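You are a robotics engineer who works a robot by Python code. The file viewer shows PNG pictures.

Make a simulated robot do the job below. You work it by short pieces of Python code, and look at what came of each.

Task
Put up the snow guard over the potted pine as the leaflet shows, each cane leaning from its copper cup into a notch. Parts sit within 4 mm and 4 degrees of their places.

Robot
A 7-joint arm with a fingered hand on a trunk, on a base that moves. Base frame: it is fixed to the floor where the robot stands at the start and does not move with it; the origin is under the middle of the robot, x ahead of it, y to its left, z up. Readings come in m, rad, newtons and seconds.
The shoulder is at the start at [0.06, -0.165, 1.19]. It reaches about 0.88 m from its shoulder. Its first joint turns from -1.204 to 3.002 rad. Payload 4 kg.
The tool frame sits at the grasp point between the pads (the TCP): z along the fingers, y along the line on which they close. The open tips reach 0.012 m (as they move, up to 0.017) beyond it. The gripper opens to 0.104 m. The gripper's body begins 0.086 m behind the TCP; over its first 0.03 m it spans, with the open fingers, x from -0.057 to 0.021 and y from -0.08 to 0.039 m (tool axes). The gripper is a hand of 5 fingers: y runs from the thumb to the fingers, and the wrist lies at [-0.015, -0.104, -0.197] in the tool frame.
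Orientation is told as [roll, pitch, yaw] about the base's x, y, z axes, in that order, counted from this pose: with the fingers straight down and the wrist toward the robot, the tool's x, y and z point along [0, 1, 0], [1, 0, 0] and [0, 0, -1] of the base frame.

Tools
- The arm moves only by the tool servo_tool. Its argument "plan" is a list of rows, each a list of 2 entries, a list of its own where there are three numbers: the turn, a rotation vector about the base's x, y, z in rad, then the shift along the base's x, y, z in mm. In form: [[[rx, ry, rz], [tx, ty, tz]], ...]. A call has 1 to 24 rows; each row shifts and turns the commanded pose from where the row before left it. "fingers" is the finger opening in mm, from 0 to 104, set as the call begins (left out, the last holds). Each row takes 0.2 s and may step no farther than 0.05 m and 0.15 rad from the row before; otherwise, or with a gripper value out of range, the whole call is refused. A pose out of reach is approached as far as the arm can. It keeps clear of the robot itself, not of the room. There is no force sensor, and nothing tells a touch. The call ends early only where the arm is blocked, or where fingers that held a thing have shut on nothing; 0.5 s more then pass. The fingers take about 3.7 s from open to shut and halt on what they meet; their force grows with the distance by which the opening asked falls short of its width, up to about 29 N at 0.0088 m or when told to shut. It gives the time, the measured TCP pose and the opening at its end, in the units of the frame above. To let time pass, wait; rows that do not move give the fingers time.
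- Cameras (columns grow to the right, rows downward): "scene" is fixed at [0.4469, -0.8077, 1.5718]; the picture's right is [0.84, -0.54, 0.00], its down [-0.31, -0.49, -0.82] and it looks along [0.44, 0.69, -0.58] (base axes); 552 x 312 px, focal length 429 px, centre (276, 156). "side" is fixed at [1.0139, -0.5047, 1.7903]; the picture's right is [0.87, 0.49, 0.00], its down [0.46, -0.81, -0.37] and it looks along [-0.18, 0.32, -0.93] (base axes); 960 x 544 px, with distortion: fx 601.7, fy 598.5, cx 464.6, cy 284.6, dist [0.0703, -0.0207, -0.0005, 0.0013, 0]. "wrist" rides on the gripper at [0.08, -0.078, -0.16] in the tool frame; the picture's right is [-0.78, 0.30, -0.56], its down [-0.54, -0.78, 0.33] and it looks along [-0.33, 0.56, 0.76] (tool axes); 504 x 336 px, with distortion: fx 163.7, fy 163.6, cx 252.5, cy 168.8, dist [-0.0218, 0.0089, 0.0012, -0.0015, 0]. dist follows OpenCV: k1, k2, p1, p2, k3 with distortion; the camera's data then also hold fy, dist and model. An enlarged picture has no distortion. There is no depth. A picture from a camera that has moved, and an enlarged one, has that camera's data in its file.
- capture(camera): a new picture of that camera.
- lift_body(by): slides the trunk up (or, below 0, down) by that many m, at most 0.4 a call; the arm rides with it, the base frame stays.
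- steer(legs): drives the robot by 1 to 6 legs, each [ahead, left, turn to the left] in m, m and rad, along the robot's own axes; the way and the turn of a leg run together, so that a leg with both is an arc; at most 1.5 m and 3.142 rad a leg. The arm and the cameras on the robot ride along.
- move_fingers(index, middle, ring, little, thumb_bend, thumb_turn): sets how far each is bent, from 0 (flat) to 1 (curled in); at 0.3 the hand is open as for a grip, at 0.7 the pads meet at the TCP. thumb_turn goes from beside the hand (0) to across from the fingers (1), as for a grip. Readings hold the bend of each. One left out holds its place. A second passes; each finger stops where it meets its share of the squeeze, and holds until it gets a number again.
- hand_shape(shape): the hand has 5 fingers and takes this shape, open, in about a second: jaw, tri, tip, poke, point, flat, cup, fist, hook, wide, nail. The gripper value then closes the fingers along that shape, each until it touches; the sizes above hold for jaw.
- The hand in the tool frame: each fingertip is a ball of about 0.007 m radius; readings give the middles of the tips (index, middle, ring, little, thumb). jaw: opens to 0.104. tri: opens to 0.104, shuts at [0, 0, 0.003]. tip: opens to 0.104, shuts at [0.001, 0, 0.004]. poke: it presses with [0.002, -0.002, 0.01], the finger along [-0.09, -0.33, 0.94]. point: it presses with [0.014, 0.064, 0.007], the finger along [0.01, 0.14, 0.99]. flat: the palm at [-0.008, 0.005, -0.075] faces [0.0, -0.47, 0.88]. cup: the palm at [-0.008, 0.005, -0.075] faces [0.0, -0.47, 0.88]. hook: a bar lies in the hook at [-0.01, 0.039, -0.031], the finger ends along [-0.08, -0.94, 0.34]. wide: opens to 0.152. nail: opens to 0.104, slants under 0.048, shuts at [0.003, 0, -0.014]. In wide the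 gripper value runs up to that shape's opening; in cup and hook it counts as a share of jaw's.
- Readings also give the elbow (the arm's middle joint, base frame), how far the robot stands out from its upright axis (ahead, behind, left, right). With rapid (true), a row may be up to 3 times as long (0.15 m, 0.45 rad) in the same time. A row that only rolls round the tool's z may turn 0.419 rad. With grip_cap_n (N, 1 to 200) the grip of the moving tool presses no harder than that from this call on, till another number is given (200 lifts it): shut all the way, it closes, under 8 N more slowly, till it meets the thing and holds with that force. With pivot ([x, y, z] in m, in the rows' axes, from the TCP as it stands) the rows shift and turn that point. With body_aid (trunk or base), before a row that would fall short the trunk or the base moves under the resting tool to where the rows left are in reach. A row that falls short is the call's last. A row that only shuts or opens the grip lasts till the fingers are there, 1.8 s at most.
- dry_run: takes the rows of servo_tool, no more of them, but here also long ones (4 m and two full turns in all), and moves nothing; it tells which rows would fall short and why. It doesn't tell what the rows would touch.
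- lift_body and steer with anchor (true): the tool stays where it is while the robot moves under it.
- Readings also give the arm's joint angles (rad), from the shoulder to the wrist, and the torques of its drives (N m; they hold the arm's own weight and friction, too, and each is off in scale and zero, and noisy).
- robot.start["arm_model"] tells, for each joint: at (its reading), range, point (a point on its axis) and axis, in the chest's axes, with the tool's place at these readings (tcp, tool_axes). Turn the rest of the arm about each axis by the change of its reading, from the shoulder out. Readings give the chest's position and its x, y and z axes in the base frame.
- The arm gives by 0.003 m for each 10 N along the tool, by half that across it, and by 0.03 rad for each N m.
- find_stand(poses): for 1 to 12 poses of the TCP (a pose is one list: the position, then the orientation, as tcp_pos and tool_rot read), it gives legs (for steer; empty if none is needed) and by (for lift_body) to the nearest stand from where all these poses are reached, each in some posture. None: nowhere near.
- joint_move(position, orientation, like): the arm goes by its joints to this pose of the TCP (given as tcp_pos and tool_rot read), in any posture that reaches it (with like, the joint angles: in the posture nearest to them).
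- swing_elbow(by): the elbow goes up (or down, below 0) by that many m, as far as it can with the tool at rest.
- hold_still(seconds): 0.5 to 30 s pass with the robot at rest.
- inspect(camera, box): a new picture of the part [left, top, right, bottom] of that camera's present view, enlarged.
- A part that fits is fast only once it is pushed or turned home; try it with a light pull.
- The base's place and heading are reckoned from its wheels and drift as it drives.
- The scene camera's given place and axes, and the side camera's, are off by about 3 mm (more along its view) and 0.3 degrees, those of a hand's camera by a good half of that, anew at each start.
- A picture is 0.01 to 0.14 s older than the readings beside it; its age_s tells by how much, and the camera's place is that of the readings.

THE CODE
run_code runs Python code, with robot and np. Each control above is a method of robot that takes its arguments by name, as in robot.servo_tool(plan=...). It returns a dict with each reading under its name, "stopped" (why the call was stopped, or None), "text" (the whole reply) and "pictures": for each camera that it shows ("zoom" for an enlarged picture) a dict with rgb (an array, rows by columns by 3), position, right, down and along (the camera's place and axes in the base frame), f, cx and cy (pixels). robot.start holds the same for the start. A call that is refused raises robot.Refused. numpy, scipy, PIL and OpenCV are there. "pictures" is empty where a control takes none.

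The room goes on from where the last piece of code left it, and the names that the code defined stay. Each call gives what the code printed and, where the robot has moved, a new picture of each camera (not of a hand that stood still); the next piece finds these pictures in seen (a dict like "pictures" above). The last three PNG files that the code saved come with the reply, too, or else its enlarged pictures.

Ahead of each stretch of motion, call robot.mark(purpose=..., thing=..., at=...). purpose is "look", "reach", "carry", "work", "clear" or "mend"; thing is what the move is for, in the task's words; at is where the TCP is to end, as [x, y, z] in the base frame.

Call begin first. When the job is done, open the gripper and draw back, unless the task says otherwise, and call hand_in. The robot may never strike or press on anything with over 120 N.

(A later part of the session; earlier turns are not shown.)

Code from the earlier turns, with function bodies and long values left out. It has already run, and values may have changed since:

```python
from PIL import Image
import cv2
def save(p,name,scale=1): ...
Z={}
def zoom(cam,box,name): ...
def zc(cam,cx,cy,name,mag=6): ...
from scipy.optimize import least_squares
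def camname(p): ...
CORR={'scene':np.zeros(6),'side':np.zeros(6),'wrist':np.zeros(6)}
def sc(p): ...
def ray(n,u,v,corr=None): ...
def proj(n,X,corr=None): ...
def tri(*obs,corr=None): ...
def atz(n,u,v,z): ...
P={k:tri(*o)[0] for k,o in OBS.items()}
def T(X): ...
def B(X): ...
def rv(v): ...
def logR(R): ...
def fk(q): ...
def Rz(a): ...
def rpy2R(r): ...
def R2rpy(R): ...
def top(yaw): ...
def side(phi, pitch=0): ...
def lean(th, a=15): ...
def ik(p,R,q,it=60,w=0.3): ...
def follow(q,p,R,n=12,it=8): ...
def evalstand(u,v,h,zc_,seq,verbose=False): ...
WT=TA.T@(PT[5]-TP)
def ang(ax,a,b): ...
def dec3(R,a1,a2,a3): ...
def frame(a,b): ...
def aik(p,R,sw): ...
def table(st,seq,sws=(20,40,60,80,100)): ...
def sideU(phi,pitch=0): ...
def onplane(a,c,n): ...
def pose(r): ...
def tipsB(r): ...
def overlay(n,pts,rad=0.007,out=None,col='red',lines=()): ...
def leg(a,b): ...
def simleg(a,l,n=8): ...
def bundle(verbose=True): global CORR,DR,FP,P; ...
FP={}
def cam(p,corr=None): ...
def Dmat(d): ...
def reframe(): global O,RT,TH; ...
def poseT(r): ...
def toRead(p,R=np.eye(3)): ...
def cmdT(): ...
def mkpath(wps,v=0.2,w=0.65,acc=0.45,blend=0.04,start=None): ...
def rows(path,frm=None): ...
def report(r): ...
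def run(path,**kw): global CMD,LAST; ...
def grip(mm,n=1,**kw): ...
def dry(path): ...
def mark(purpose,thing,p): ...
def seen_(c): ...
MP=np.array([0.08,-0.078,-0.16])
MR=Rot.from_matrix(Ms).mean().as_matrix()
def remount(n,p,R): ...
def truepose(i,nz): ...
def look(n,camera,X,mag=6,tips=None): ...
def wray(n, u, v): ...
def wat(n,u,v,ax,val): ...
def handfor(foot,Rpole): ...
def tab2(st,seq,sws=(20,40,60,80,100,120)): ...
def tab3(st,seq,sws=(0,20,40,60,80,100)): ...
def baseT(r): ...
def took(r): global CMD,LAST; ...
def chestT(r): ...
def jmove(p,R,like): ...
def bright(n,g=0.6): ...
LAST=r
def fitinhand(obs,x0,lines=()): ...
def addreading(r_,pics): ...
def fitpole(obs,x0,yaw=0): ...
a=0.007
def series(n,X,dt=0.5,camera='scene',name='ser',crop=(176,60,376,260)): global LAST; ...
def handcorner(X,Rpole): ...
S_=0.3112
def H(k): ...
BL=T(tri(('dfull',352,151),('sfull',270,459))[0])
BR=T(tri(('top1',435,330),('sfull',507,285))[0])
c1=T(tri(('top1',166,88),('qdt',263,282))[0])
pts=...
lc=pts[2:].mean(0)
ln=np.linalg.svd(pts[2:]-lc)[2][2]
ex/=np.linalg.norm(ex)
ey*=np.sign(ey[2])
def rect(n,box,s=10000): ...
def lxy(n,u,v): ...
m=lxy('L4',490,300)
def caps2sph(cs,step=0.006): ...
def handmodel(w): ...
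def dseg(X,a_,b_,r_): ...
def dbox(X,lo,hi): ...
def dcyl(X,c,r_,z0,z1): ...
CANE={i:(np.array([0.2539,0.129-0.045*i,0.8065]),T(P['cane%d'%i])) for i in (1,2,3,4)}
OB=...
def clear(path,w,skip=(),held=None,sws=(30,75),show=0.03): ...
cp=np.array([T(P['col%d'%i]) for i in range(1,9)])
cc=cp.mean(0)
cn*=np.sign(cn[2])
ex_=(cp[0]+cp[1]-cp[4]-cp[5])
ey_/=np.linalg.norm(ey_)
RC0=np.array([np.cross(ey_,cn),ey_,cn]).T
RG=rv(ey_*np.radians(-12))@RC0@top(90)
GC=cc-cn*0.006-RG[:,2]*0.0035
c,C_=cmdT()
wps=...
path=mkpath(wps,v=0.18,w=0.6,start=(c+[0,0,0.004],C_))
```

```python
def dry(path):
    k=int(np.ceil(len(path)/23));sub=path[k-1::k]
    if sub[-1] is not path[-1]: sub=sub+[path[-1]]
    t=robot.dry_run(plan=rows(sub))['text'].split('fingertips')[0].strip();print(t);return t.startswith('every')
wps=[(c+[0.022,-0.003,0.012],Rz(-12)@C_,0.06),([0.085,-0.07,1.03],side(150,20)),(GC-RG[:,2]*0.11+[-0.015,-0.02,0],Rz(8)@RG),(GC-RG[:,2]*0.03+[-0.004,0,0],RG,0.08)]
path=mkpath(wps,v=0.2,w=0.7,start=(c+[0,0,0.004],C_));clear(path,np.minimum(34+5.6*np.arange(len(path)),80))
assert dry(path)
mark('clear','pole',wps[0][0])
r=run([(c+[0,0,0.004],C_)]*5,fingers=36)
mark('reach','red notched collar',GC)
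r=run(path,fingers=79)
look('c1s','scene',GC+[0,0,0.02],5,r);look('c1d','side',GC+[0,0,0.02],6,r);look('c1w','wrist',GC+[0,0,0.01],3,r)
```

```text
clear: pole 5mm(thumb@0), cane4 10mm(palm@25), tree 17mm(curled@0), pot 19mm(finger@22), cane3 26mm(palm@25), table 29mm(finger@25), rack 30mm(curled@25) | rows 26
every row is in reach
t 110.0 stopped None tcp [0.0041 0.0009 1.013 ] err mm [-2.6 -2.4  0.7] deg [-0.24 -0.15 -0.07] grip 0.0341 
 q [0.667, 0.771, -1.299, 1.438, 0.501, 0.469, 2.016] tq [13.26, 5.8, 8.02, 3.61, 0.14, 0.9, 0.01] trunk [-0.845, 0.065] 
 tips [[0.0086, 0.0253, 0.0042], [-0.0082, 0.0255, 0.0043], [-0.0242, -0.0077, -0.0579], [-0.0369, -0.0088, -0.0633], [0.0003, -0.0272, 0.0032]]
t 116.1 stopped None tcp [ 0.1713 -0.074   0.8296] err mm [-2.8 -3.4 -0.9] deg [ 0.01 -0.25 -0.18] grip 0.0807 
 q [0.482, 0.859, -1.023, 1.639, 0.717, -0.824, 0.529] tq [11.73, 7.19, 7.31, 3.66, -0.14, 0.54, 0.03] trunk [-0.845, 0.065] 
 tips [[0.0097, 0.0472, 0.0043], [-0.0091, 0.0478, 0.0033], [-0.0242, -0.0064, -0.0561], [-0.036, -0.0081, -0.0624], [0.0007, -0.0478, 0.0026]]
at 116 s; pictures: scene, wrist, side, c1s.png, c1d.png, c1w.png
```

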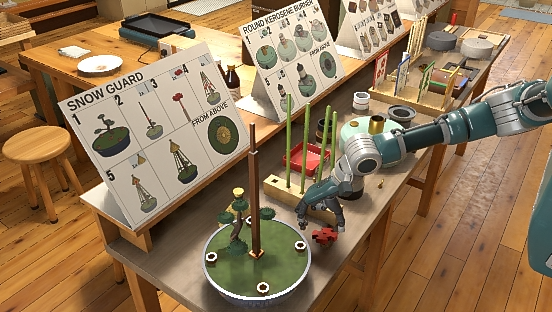

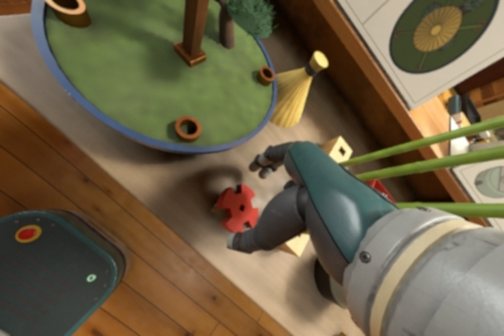

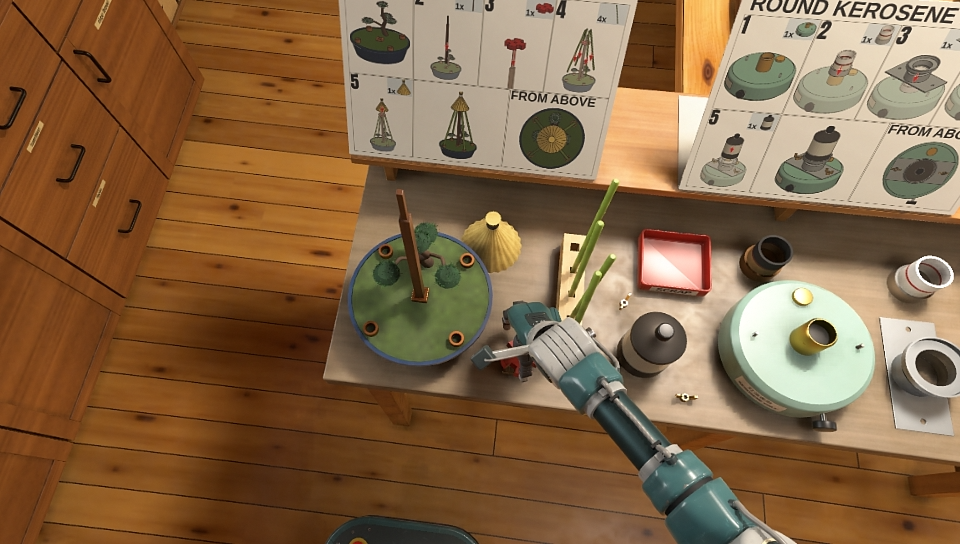

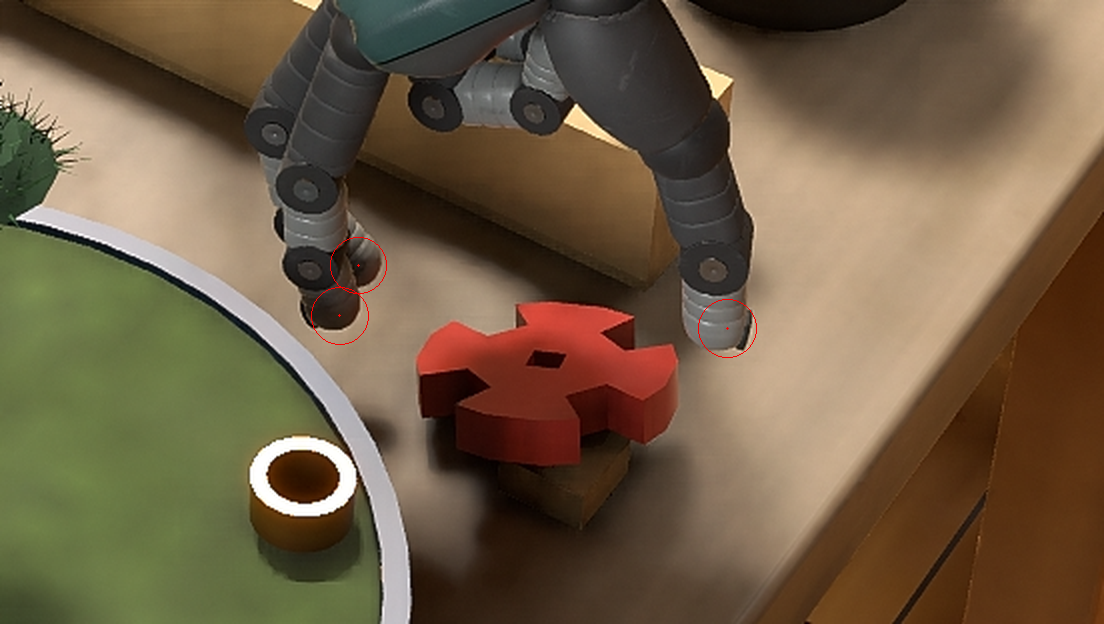

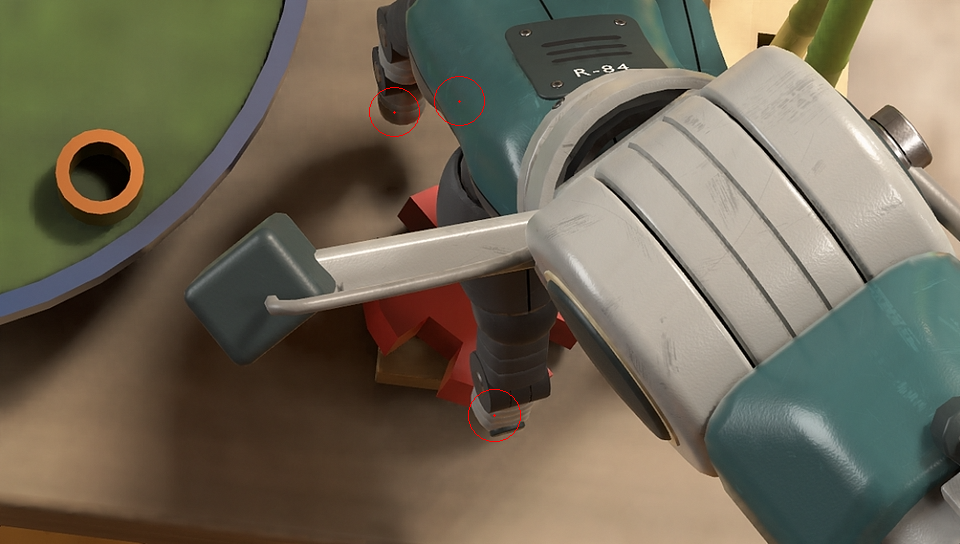

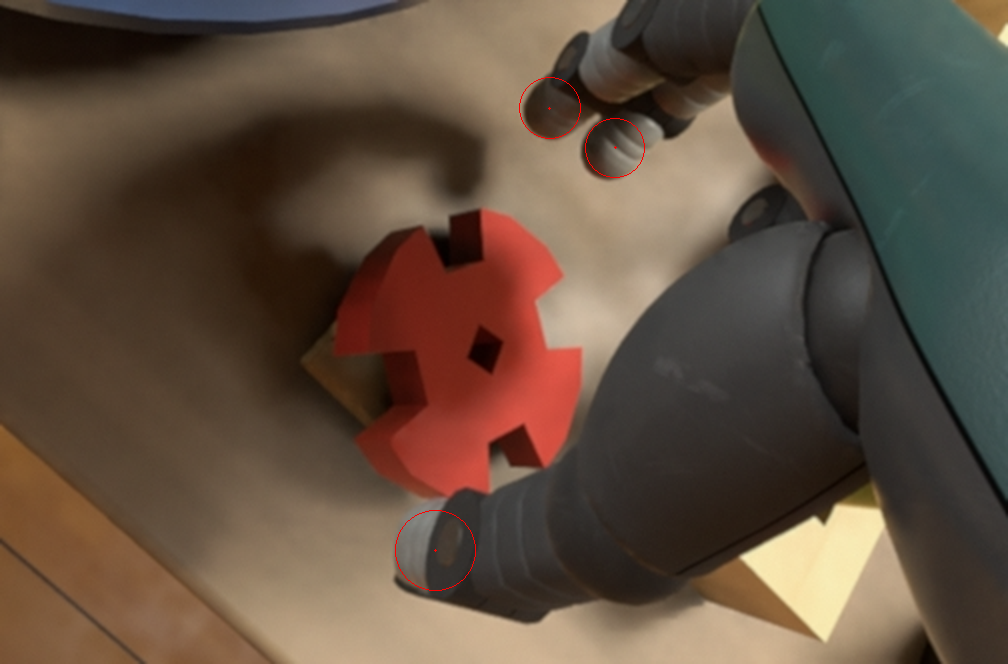

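```python
def wproj(n,Xtool):
    p=Z[n];c=CORR['wrist'];q=(np.asarray(Xtool)-MP-MR@c[:3])@(MR@rv(c[3:]));return np.stack([(q[...,0]/q[...,2]*p['f']+p['cx'])*2,(q[...,1]/q[...,2]*p['f']+p['cy'])*2],-1)
def locate(wobs=(),fobs=(),pairs=()):
    c,C_=cmdT()
    def res(x):
        p=c+x[:3];R=rv(x[3:6])@C_;out=[]
        for X,(n,u,v) in wobs: out.extend((wproj(n,(np.array(X)-p)@R)-[u,v])/1.5)
        for F,(n,u,v),s in fobs: out.extend((proj(n,B(p+R@np.array(F)))-[u,v])/s)
        for j,(w_,f_) in enumerate(pairs):
            o,d=wray(*w_)
            for g in f_: out.extend((proj(g[0],B(p+R@(o+d*x[6+j])))-g[1:])/1.5)
        return np.r_[out,x[:3]/0.003,x[3:6]/0.004]
    s=least_squares(res,np.r_[np.zeros(6),[0.18]*len(pairs)],x_scale=.001);print('true-cmd mm',(s.x[:3]*1000).round(1),'deg',np.degrees(s.x[3:6]).round(2),'res',s.fun[:-6].round(1));return s.x[:3],rv(s.x[3:6])
t=LAST['fingertips']
off,oR=locate([(T(P['colh']),('c1w',485,350)),(T(P['col7']),('c1w',482,208)),(T(P['col8']),('c1w',565,275)),(T(P['col1']),('c1w',583,348))],
 [(FP['s3'],('c1d',525,34),1.5),(FP['s4'],('c1d',620,23),1.5),(FP['s1'],('c1d',557,85),1.5),(t[0],('c1s',331,301),4),(t[4],('c1s',715,319),4)],
 [(('c1w',450,542),[('c1s',713,269),('c1d',479,380)])])
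```

```text
true-cmd mm [-2.1 -0.4  0.4] deg [ 0.13 -0.31  0.01] res [ 0.7 -0.1 -0.1  0.  -0.4  0.9 -0.  -0.3  0.5 -0.5  0.2 -0.2  0.4 -0.1 -0.   1.1  0.8 -0.3 -0.4 -0.1 -0.4  1.3]
at 116 s; pictures: none, as the robot has not moved
```

```python
r=run(mkpath([(GC-RG[:,2]*0.012-off,RG),(GC+[0,0,0.0006]-off,RG,0.03)],v=0.05,acc=0.15),fingers=75)
print(r['joint torques'])
r=grip(0,5,grip_cap_n=7)
look('c2s','scene',GC,6);look('c2w','wrist',GC,3)
```

```text
t 117.5 stopped None tcp [ 0.1745 -0.079   0.8001] err mm [-4.8 -3.1 -1.1] deg [ 0.01 -0.25 -0.07] grip 0.0758 
 q [0.449, 0.833, -1.031, 1.566, 0.7, -0.754, 0.508] tq [10.61, 7.64, 7.04, 4.07, -0.19, 0.35, 0.17] trunk [-0.845, 0.065] 
 tips [[0.0086, 0.0436, 0.0037], [-0.0098, 0.0438, 0.0033], [-0.0243, -0.0069, -0.0554], [-0.0368, -0.0079, -0.0619], [0.0, -0.045, 0.003]]
[10.61, 7.64, 7.04, 4.07, -0.19, 0.35, 0.17]
t 119.7 stopped None tcp [ 0.1747 -0.0792  0.7999] err mm [-4.6 -3.3 -1.3] deg [ 0.01 -0.25 -0.07] grip 0.0578 
 q [0.449, 0.833, -1.031, 1.566, 0.7, -0.754, 0.508] tq [11.15, 7.38, 7.38, 3.8, -0.16, 0.49, 0.08] trunk [-0.845, 0.065] 
 tips [[0.0084, 0.0348, 0.0041], [-0.0092, 0.0357, 0.0039], [-0.0235, -0.0068, -0.0631], [-0.0367, -0.0078, -0.0682], [0.0002, -0.039, 0.0029]]
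at 120 s; pictures: scene, wrist, side, c2s.png, c2w.png
```

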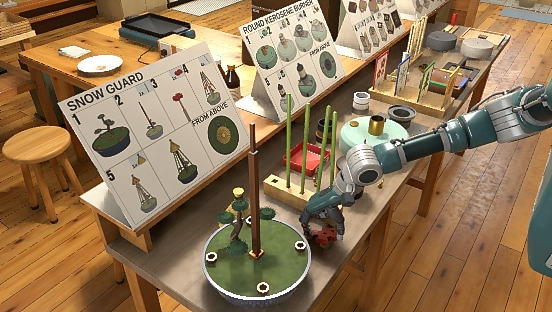

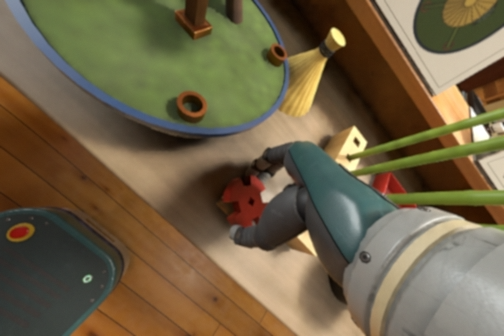

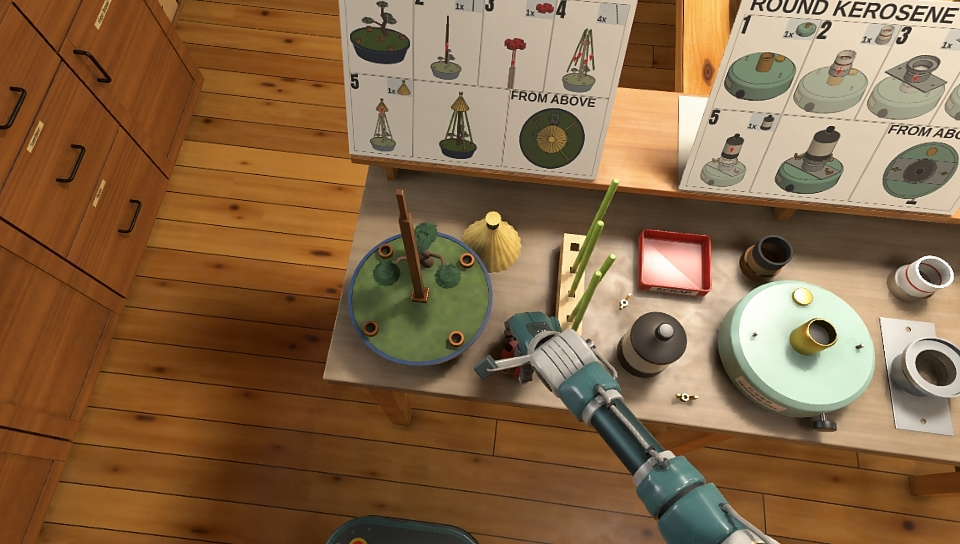

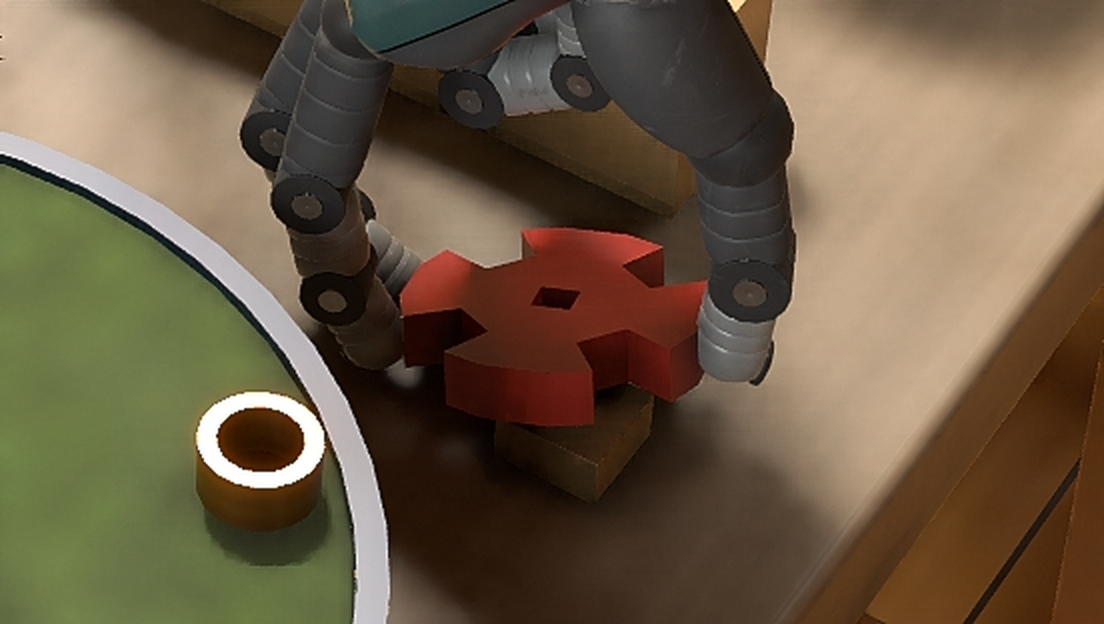

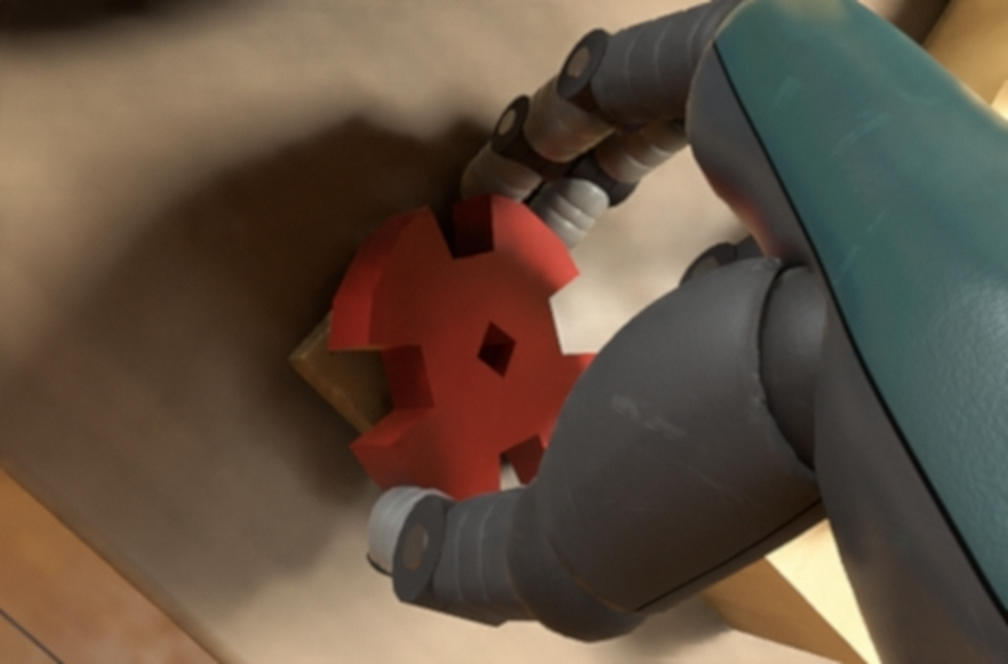

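```python
mark('carry','red notched collar',[0,0,1.13])
c,C_=cmdT();zc('wrist',252,200,'c2x',4)
r=run(mkpath([(c+[-0.001,0.002,0.012],C_,0.04),(c+[-0.012,-0.003,0.05],C_)],v=0.08,acc=0.15))
zc('wrist',252,200,'c3w',4);print(np.abs(np.asarray(Z['c2x']['rgb'],float)-Z['c3w']['rgb']).mean())
look('t0s','scene',[0,0,1.165],6);look('t0d','side',[0,0,1.165],6)
```

```text
t 121.5 stopped None tcp [ 0.1631 -0.0811  0.8506] err mm [-4.3 -2.2 -0.6] deg [ 0.01 -0.25 -0.07] grip 0.0574 
 q [0.494, 0.895, -1.028, 1.73, 0.705, -0.873, 0.585] tq [10.54, 7.84, 8.11, 4.09, -0.24, 0.42, 0.14] trunk [-0.845, 0.065] 
 tips [[0.0084, 0.0348, 0.0041], [-0.0095, 0.0351, 0.0042], [-0.0255, -0.0049, -0.0648], [-0.0363, -0.0063, -0.07], [0.0002, -0.039, 0.0029]]
27.64919997450118
at 122 s; pictures: scene, wrist, side, c3w.png, t0s.png, t0d.png
```

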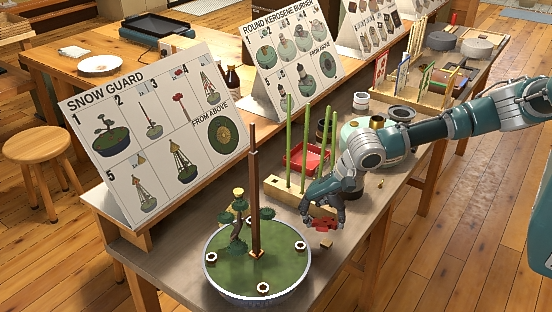

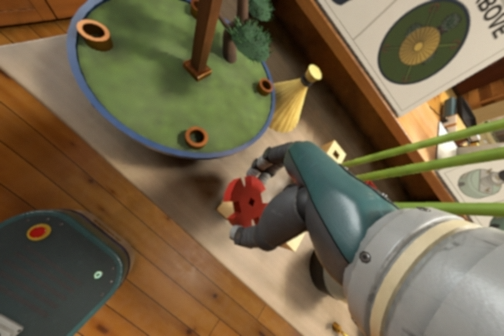

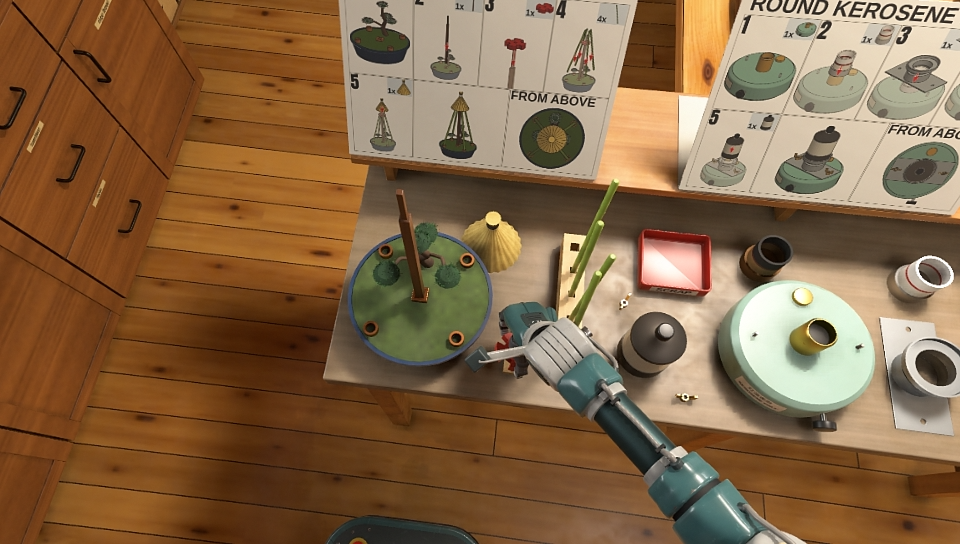

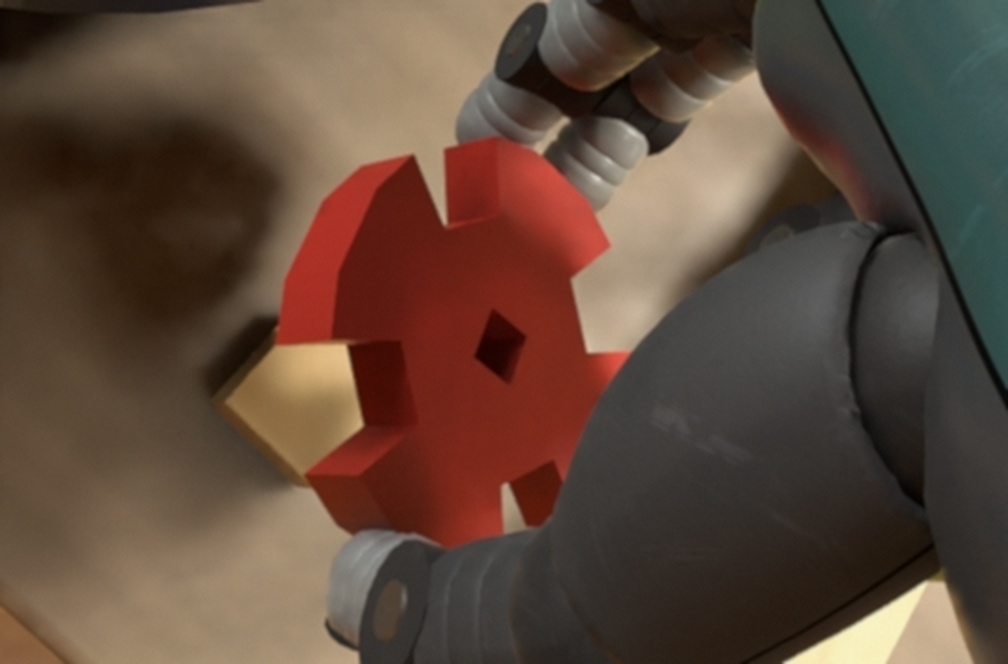

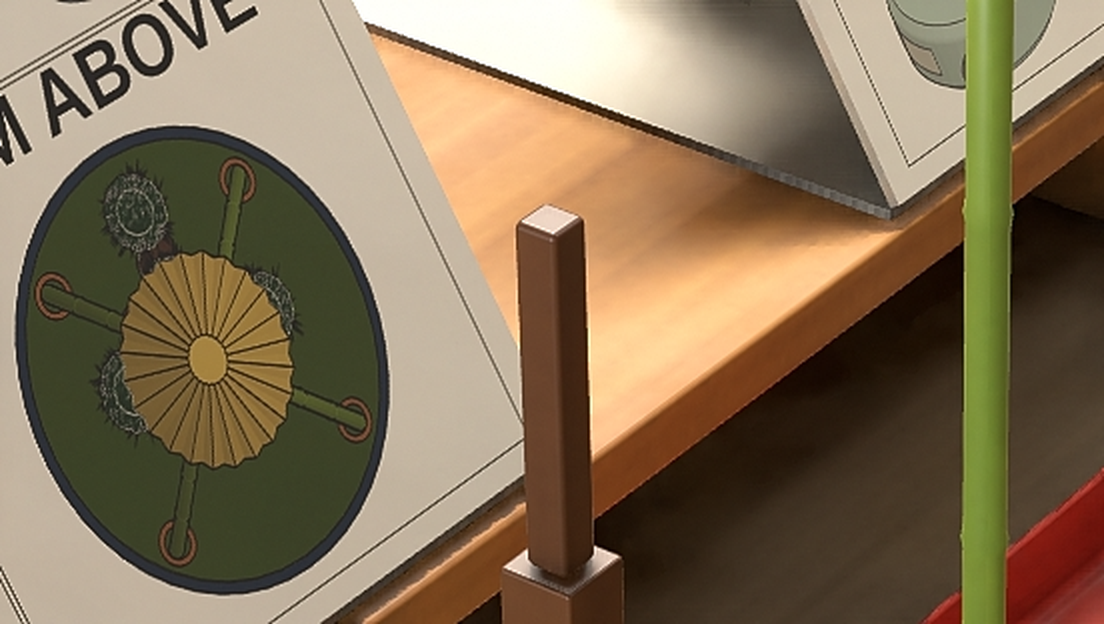

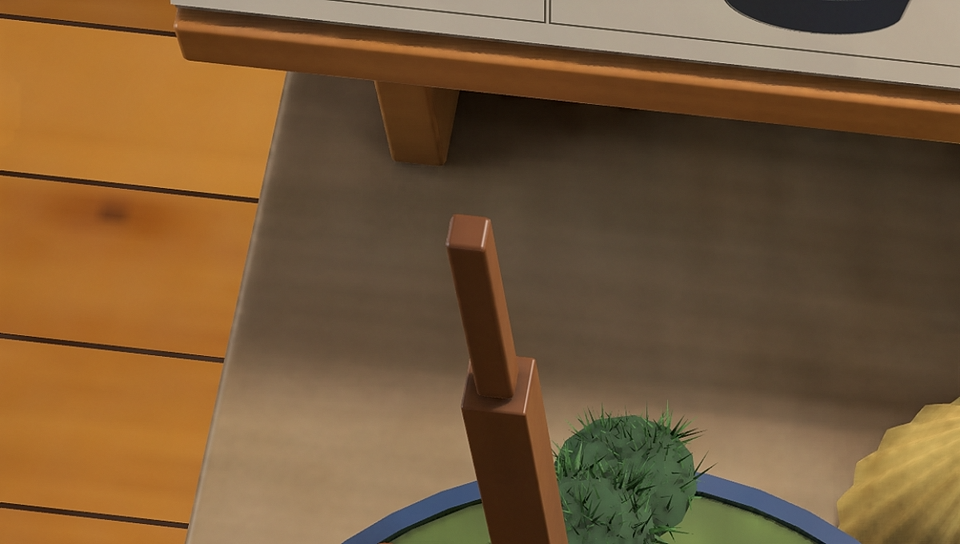

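```python
CM=np.array([28.3,15.5,17.64,9.51,4.25,12.0])/1000
def cv(k,sx,sy,bot=0,m=None):
    m=CM if m is None else m
    xy={'X':(m[0],m[1]),'Y':(m[1],m[0]),'x':(m[2],m[3]),'y':(m[3],m[2]),'h':(m[4],m[4]),'c':(0,0)}[k]
    return np.array([xy[0]*sx,xy[1]*sy,-m[5]*bot])
o0=[('col',('X',1,1),445,292),('col',('X',1,-1),467,392),('col',('Y',1,-1),435,433),('col',('Y',-1,-1),333,439),('col',('X',-1,-1),279,398),('col',('X',-1,1),260,297),('col',('Y',-1,1),293,256),('col',('Y',1,1),393,253),
('col',('y',1,1),382,287),('col',('x',1,1),414,311),('col',('x',1,-1),429,372),('col',('y',1,-1),408,399),('col',('y',-1,-1),345,401),('col',('x',-1,-1),312,376),('col',('x',-1,1),298,315),('col',('y',-1,1),320,288),
('col',('h',-1,1),346.5,330.5),('col',('h',1,1),374.5,329.7),('col',('h',1,-1),380.7,356.7),('col',('h',-1,-1),352.7,357.7),('col',('Y',-1,-1,1),319,456),('col',('X',1,-1,1),453,409),
('cols2',('X',1,1),570,167),('cols2',('X',1,-1),714,183),('cols2',('Y',1,-1),760,215),('cols2',('Y',-1,-1),725,283),('cols2',('X',-1,-1),646,304),('cols2',('X',-1,1),499,287),('cols2',('Y',-1,1),455,251),('cols2',('Y',1,1),497,187),
('cols2',('Y',-1,-1,1),725,336),('cols2',('X',-1,-1,1),648,358),('cols2',('Y',-1,1,1),458,304),('cols2',('y',-1,-1),682,263),('cols2',('x',-1,-1),630,277)]
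s=least_squares(lambda x:np.concatenate([proj(n,B(x[:3]+rv(x[3:6])@RC0@cv(*k,m=x[6:])))-[u,v] for n,k,u,v in o0]),np.r_[cc,0,0,0,CM],x_scale=.001);CM=s.x[6:];print(CM*1000,np.abs(s.fun).max(),s.fun.std())
ow=[(('Y',-1,1),497,138),(('Y',1,1),611,245),(('y',1,1),571,279),(('x',1,1),587,352),(('y',-1,1),497,216),(('x',-1,1),446,229),(('X',-1,1),413,154),(('X',-1,-1),332,341),(('x',-1,-1),401,341),(('y',-1,-1),416,423),(('Y',-1,-1),361,475),(('Y',-1,-1,1),305,476),(('X',-1,-1,1),277,344),(('x',1,-1),555,460),(('y',1,-1),502,485),(('c',0,0),500,346)]
Rn=RG.T@RC0
s=least_squares(lambda x:np.concatenate([wproj('c3w',x[:3]+rv(x[3:])@Rn@cv(*k))-[u,v] for k,u,v in ow]),np.zeros(6),x_scale=.001);print(s.x[:3],np.degrees(s.x[3:]),s.fun.std())
Rh=rv(s.x[3:])@Rn;fh=s.x[:3]+Rh@cv('c',0,0,1)
TT,e=tri(('t0s',550,219.5),('t0d',468.5,232));TT=T(TT);print('tip',TT,e)
ft,Rp=fitpole([('t0s',(0,0,.372),550,219.5),('t0d',(0,0,.372),468.5,232),('t0d',(-a,-a,S_),461,410),('t0d',(a,-a,S_),525,416),('t0d',(a,a,S_),536,358),('t0s',(-a,-a,S_),570,595),('t0s',(-a,a,S_),501,566),('t0s',(a,-a,S_),623,556),('qbs',(-a,-a,.038),561,414)],[0,0,0.81])
c,C_=cmdT();end=handfor(TT+[0,0,0.006],Rz(90))
dr=logR(end[1]@C_.T);f=lambda s:rv(dr*s)@C_
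path=mkpath([([0.125,-0.085,0.98],f(0.15)),([0.075,-0.055,1.2],f(0.7)),(end[0]+[0.01,-0.008,0.03],f(0.97),0.12),(*end,0.05)],v=0.17,w=0.55,acc=0.25)
clear(path,62,held=[([0,0,0.004],[0,0,0.004],0.033)]);print(np.round([p+R@fh for p,R in path[-10:]],3));dry(path)
```

```text
[28.2852 15.4581 17.6997  9.4297  4.2361 11.9923] 1.6610536116500043 0.6049292040700703
[-0.0027 -0.0003 -0.0006] [-0.1966  1.1379  1.027 ] 0.9301319714090237
tip [-0.0004 -0.0004  1.1816] -0.186333220896559
foot [0.0011 0.0007 0.8092] rot deg [ 0.22 -0.24 -0.23] res [ 0.3  3.  -0.8  2.7 -1.1 -1.4  1.2  0.1  1.  -1.  -0.3  0.1 -2.7 -1.3  1.9 -3.1  0.4  1.1]
clear: pole -21mm(held@21), pot 19mm(finger@1), cane4 20mm(palm@0) | rows 22
[[ 0.072 -0.051  1.183]
 [ 0.061 -0.044  1.194]
 [ 0.048 -0.035  1.201]
 [ 0.034 -0.025  1.207]
 [ 0.021 -0.016  1.213]
 [ 0.012 -0.01   1.213]
 [ 0.007 -0.007  1.209]
 [ 0.004 -0.004  1.201]
 [ 0.001 -0.002  1.192]
 [-0.    -0.     1.188]]
every row is in reach
at 122 s; pictures: scene, wrist, side
```

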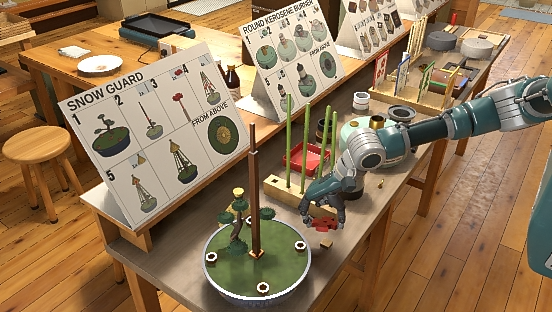

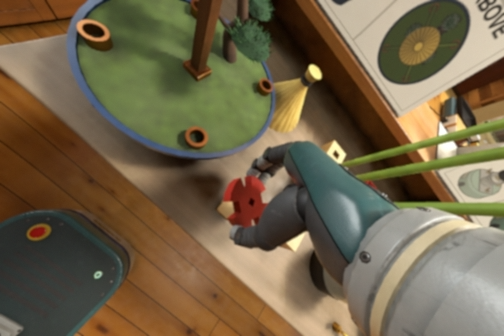

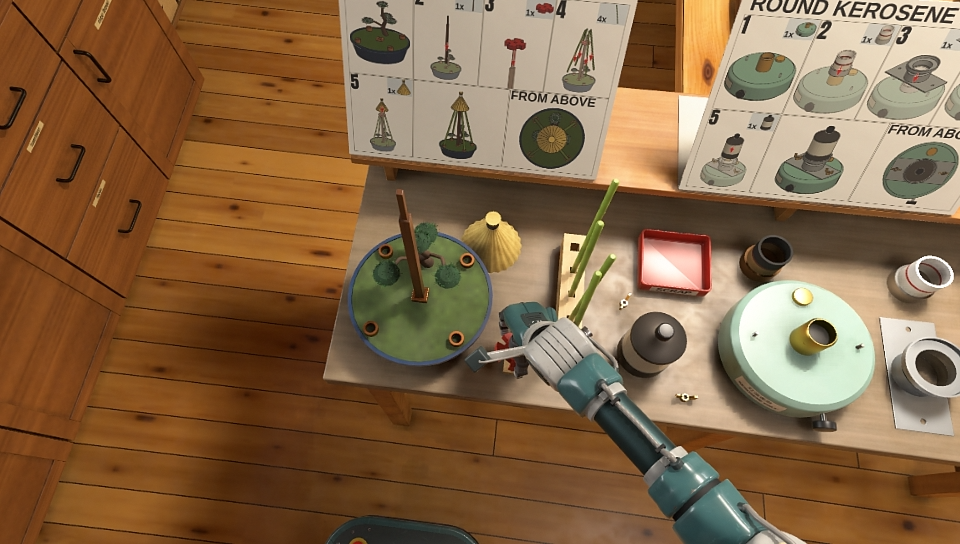

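```python
r=run(path)
X=TT+[0,0,0.005]
look('c4s','scene',X,6);look('c4d','side',X,6);zc('wrist',252,200,'c4w',4)
```

```text
t 126.4 stopped None tcp [-0.0054 -0.0059  1.1972] err mm [-4.8 -2.9 -1.2] deg [-0.01  0.07  0.13] grip 0.0593 
 q [1.204, 0.583, -0.918, 1.712, 1.506, -1.393, -0.67] tq [16.88, 1.05, 9.56, 1.4, 0.27, 0.58, 0.12] trunk [-0.845, 0.065] 
 tips [[0.0091, 0.0348, 0.0043], [-0.0095, 0.0351, 0.0042], [-0.0248, -0.0035, -0.0653], [-0.0375, -0.0066, -0.0712], [-0.0009, -0.0396, 0.002]]
at 126 s; pictures: scene, wrist, side, c4s.png, c4d.png, c4w.png
```

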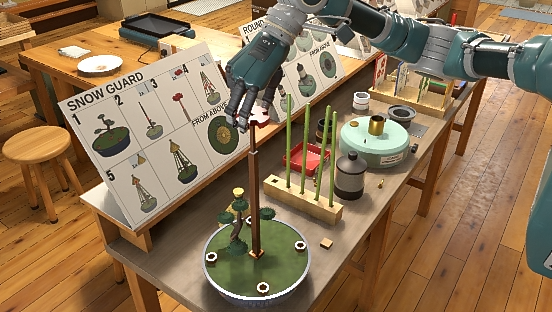

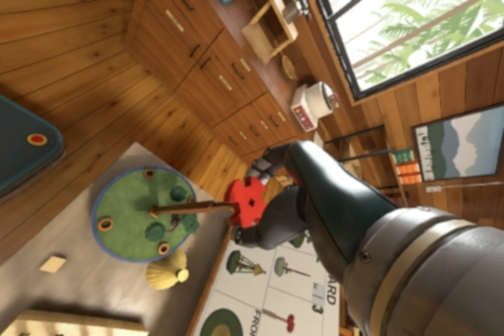

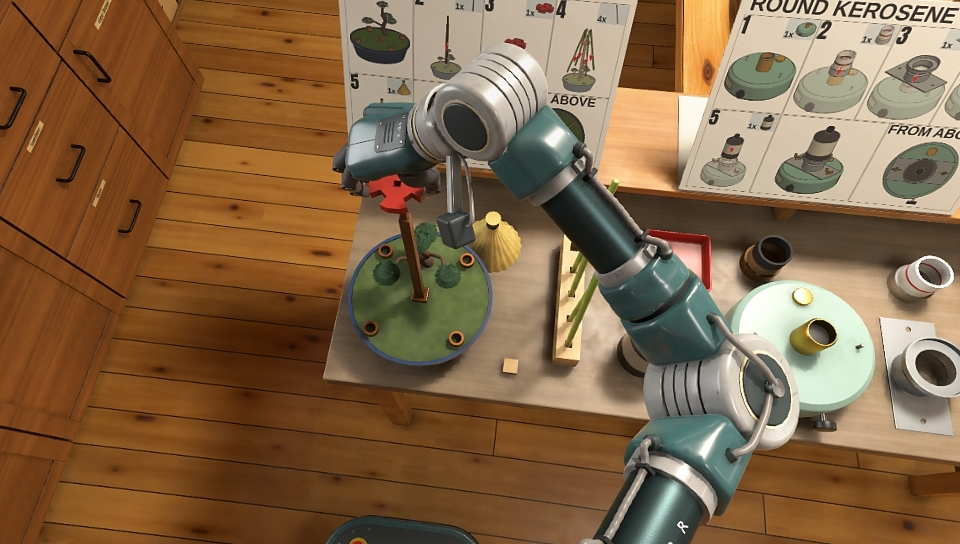

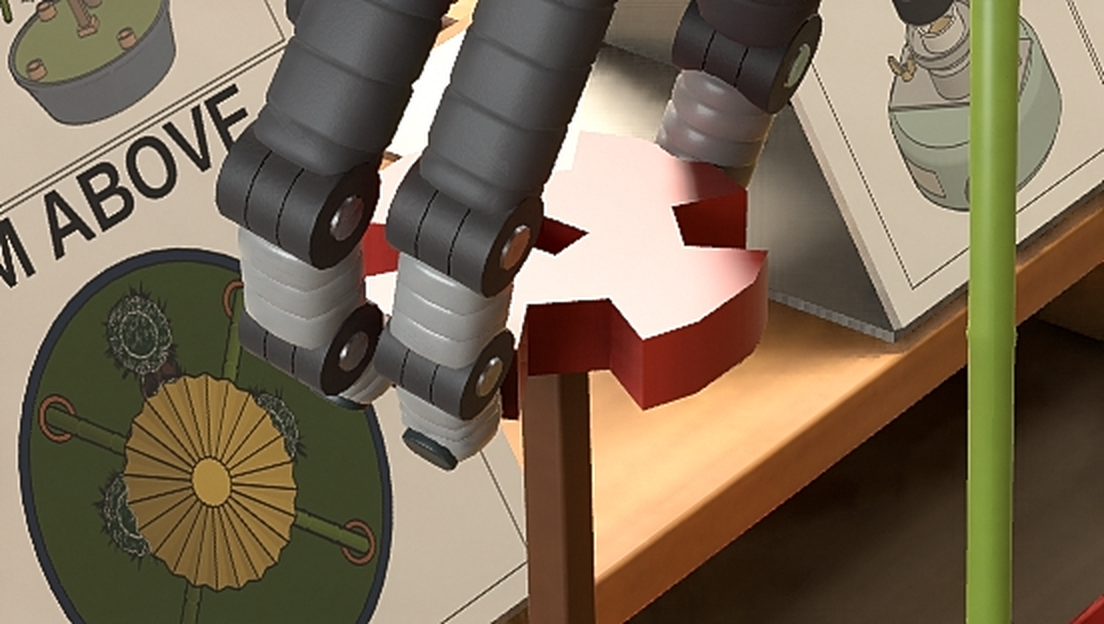

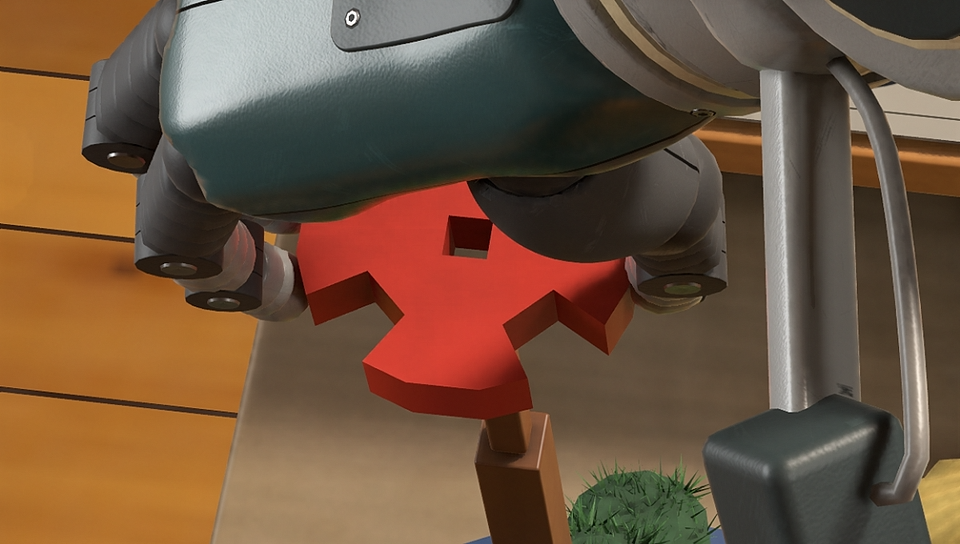

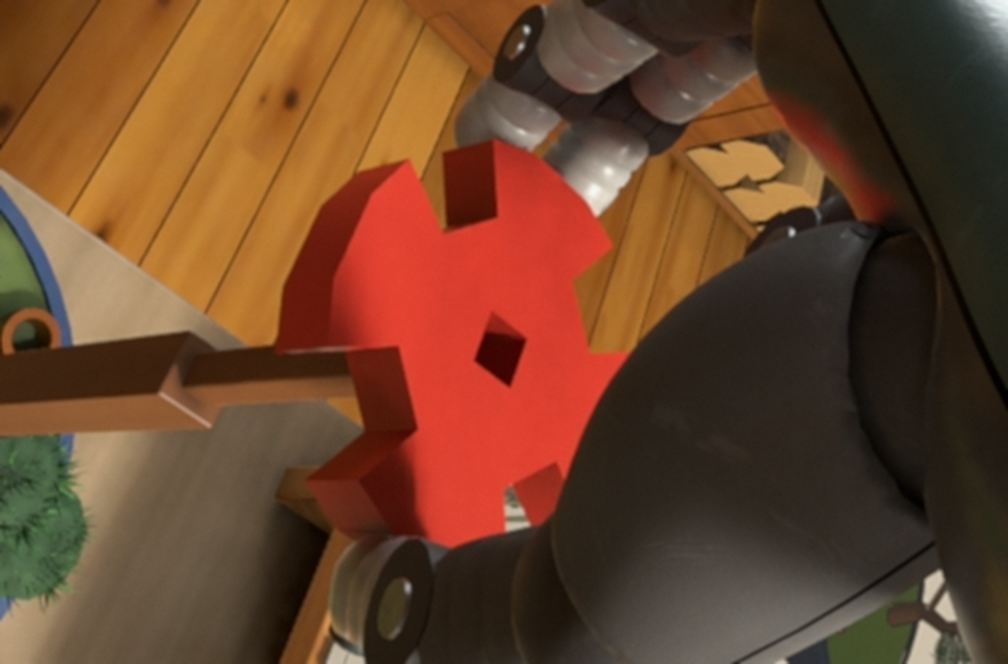

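```python
oc=[('d',('X',-1,-1),307,294),('d',('X',-1,-1,1),315,325),('d',('x',-1,-1),369,270),('d',('y',-1,-1),404,315),('d',('Y',-1,-1),362,360),('d',('Y',-1,-1,1),369,391),('d',('Y',1,-1),527,377),('d',('Y',1,-1,1),532,408),('d',('y',1,-1),503,324),('d',('x',1,-1),555,290),('d',('x',1,-1,1),558,321),('d',('X',1,-1),604,324),('d',('X',1,-1,1),608,356),('d',('h',-1,-1),442.5,254.5),('d',('h',1,-1),487.5,259),('d',('h',-1,1),449,215),
('s',('Y',-1,-1),644,340),('s',('Y',-1,-1,1),645,409),('s',('y',-1,-1),610,298),('s',('y',-1,-1,1),612,368),('s',('x',-1,-1),528,304),('s',('Y',1,-1),768,251),('s',('y',1,-1),684,246),('s',('x',1,-1),673,207),('s',('X',1,-1),747,190),('s',('h',1,-1),588,233),('s',('h',-1,-1),557,255)]
def fitcol(pre,obs):
    s=least_squares(lambda x:np.concatenate([proj(pre+n,B(x[:3]+rv(x[3:])@(cv(*k)-cv('c',0,0,1))))-[u,v] for n,k,u,v in obs]),np.r_[TT,0,0,0],x_scale=.001,loss='soft_l1')
    print('hole underside - tip (mm)',((s.x[:3]-TT)*1000).round(2),'rot',np.degrees(s.x[3:]).round(2),'rms',s.fun.std().round(2),'max',np.abs(s.fun).max().round(1));return s.x[:3],rv(s.x[3:])
def track(pre0,pre1,obs,shift):
    out=[]
    for n,k,u,v in obs:
        A=np.asarray(save(Z[pre0+n],'_t.jpg',sc(Z[pre0+n]))).astype(np.float32);Bm=np.asarray(save(Z[pre1+n],'_t.jpg',sc(Z[pre1+n]))).astype(np.float32)
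        d=proj(pre1+n,B(TT+shift))-proj(pre0+n,B(TT));h=11;w=16;x0,y0=int(u),int(v);x1,y1=int(u+d[0]),int(v+d[1])
        m=cv2.matchTemplate(Bm[y1-h-w:y1+h+w+1,x1-h-w:x1+h+w+1],A[y0-h:y0+h+1,x0-h:x0+h+1],cv2.TM_CCOEFF_NORMED);j,i=np.unravel_index(m.argmax(),m.shape)
        if m.max()<0.9 or min(i,j)<1 or max(i,j)>=2*w: continue
        g=np.array([m[j,i+1]-m[j,i-1],m[j+1,i]-m[j-1,i]])/2;Hxy=(m[j+1,i+1]+m[j-1,i-1]-m[j+1,i-1]-m[j-1,i+1])/4
        e=np.clip(-np.linalg.solve([[m[j,i+1]+m[j,i-1]-2*m[j,i],Hxy],[Hxy,m[j+1,i]+m[j-1,i]-2*m[j,i]]],g),-1,1)
        out.append((n,k,u-x0+x1+i-w+e[0],v-y0+y1+j-w+e[1]))
    print('tracked',len(out),sum(o[0]=='s' for o in out));return out
hb,Rk=fitcol('c4',oc);hb4=hb.copy()
c,C_=cmdT();fh=C_.T@(hb-c);Rh=C_.T@Rk
r=run(mkpath([handfor(TT+[0,0,0.0012],Rz(0))],v=0.012,w=0.05,acc=0.03))
look('c5s','scene',X,6);look('c5d','side',X,6)
hb,Rk=fitcol('c5',track('c4','c5',oc,TT+[0,0,0.0012]-hb4))
```

```text
hole underside - tip (mm) [-0.9  -0.17  6.62] rot [0.97 0.77 0.82] rms 1.39 max 4.3
t 127.5 stopped None tcp [-0.0044 -0.0048  1.1929] err mm [-4.5 -2.1 -0.1] deg [ 0.22  0.09 -0.1 ] grip 0.0593 
 q [1.206, 0.579, -0.929, 1.709, 1.492, -1.398, -0.651] tq [16.72, 0.86, 9.12, 1.21, 0.15, 0.66, 0.05] trunk [-0.845, 0.065] 
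 tips [[0.0091, 0.0348, 0.0043], [-0.0095, 0.0351, 0.0042], [-0.0248, -0.0035, -0.0653], [-0.0375, -0.0066, -0.0712], [-0.0009, -0.0396, 0.002]]
tracked 26 11
hole underside - tip (mm) [-0.28  0.07  1.56] rot [ 0.29  0.15 -0.1 ] rms 1.46 max 4.5
at 128 s; pictures: scene, wrist, side, c5s.png, c5d.png
```

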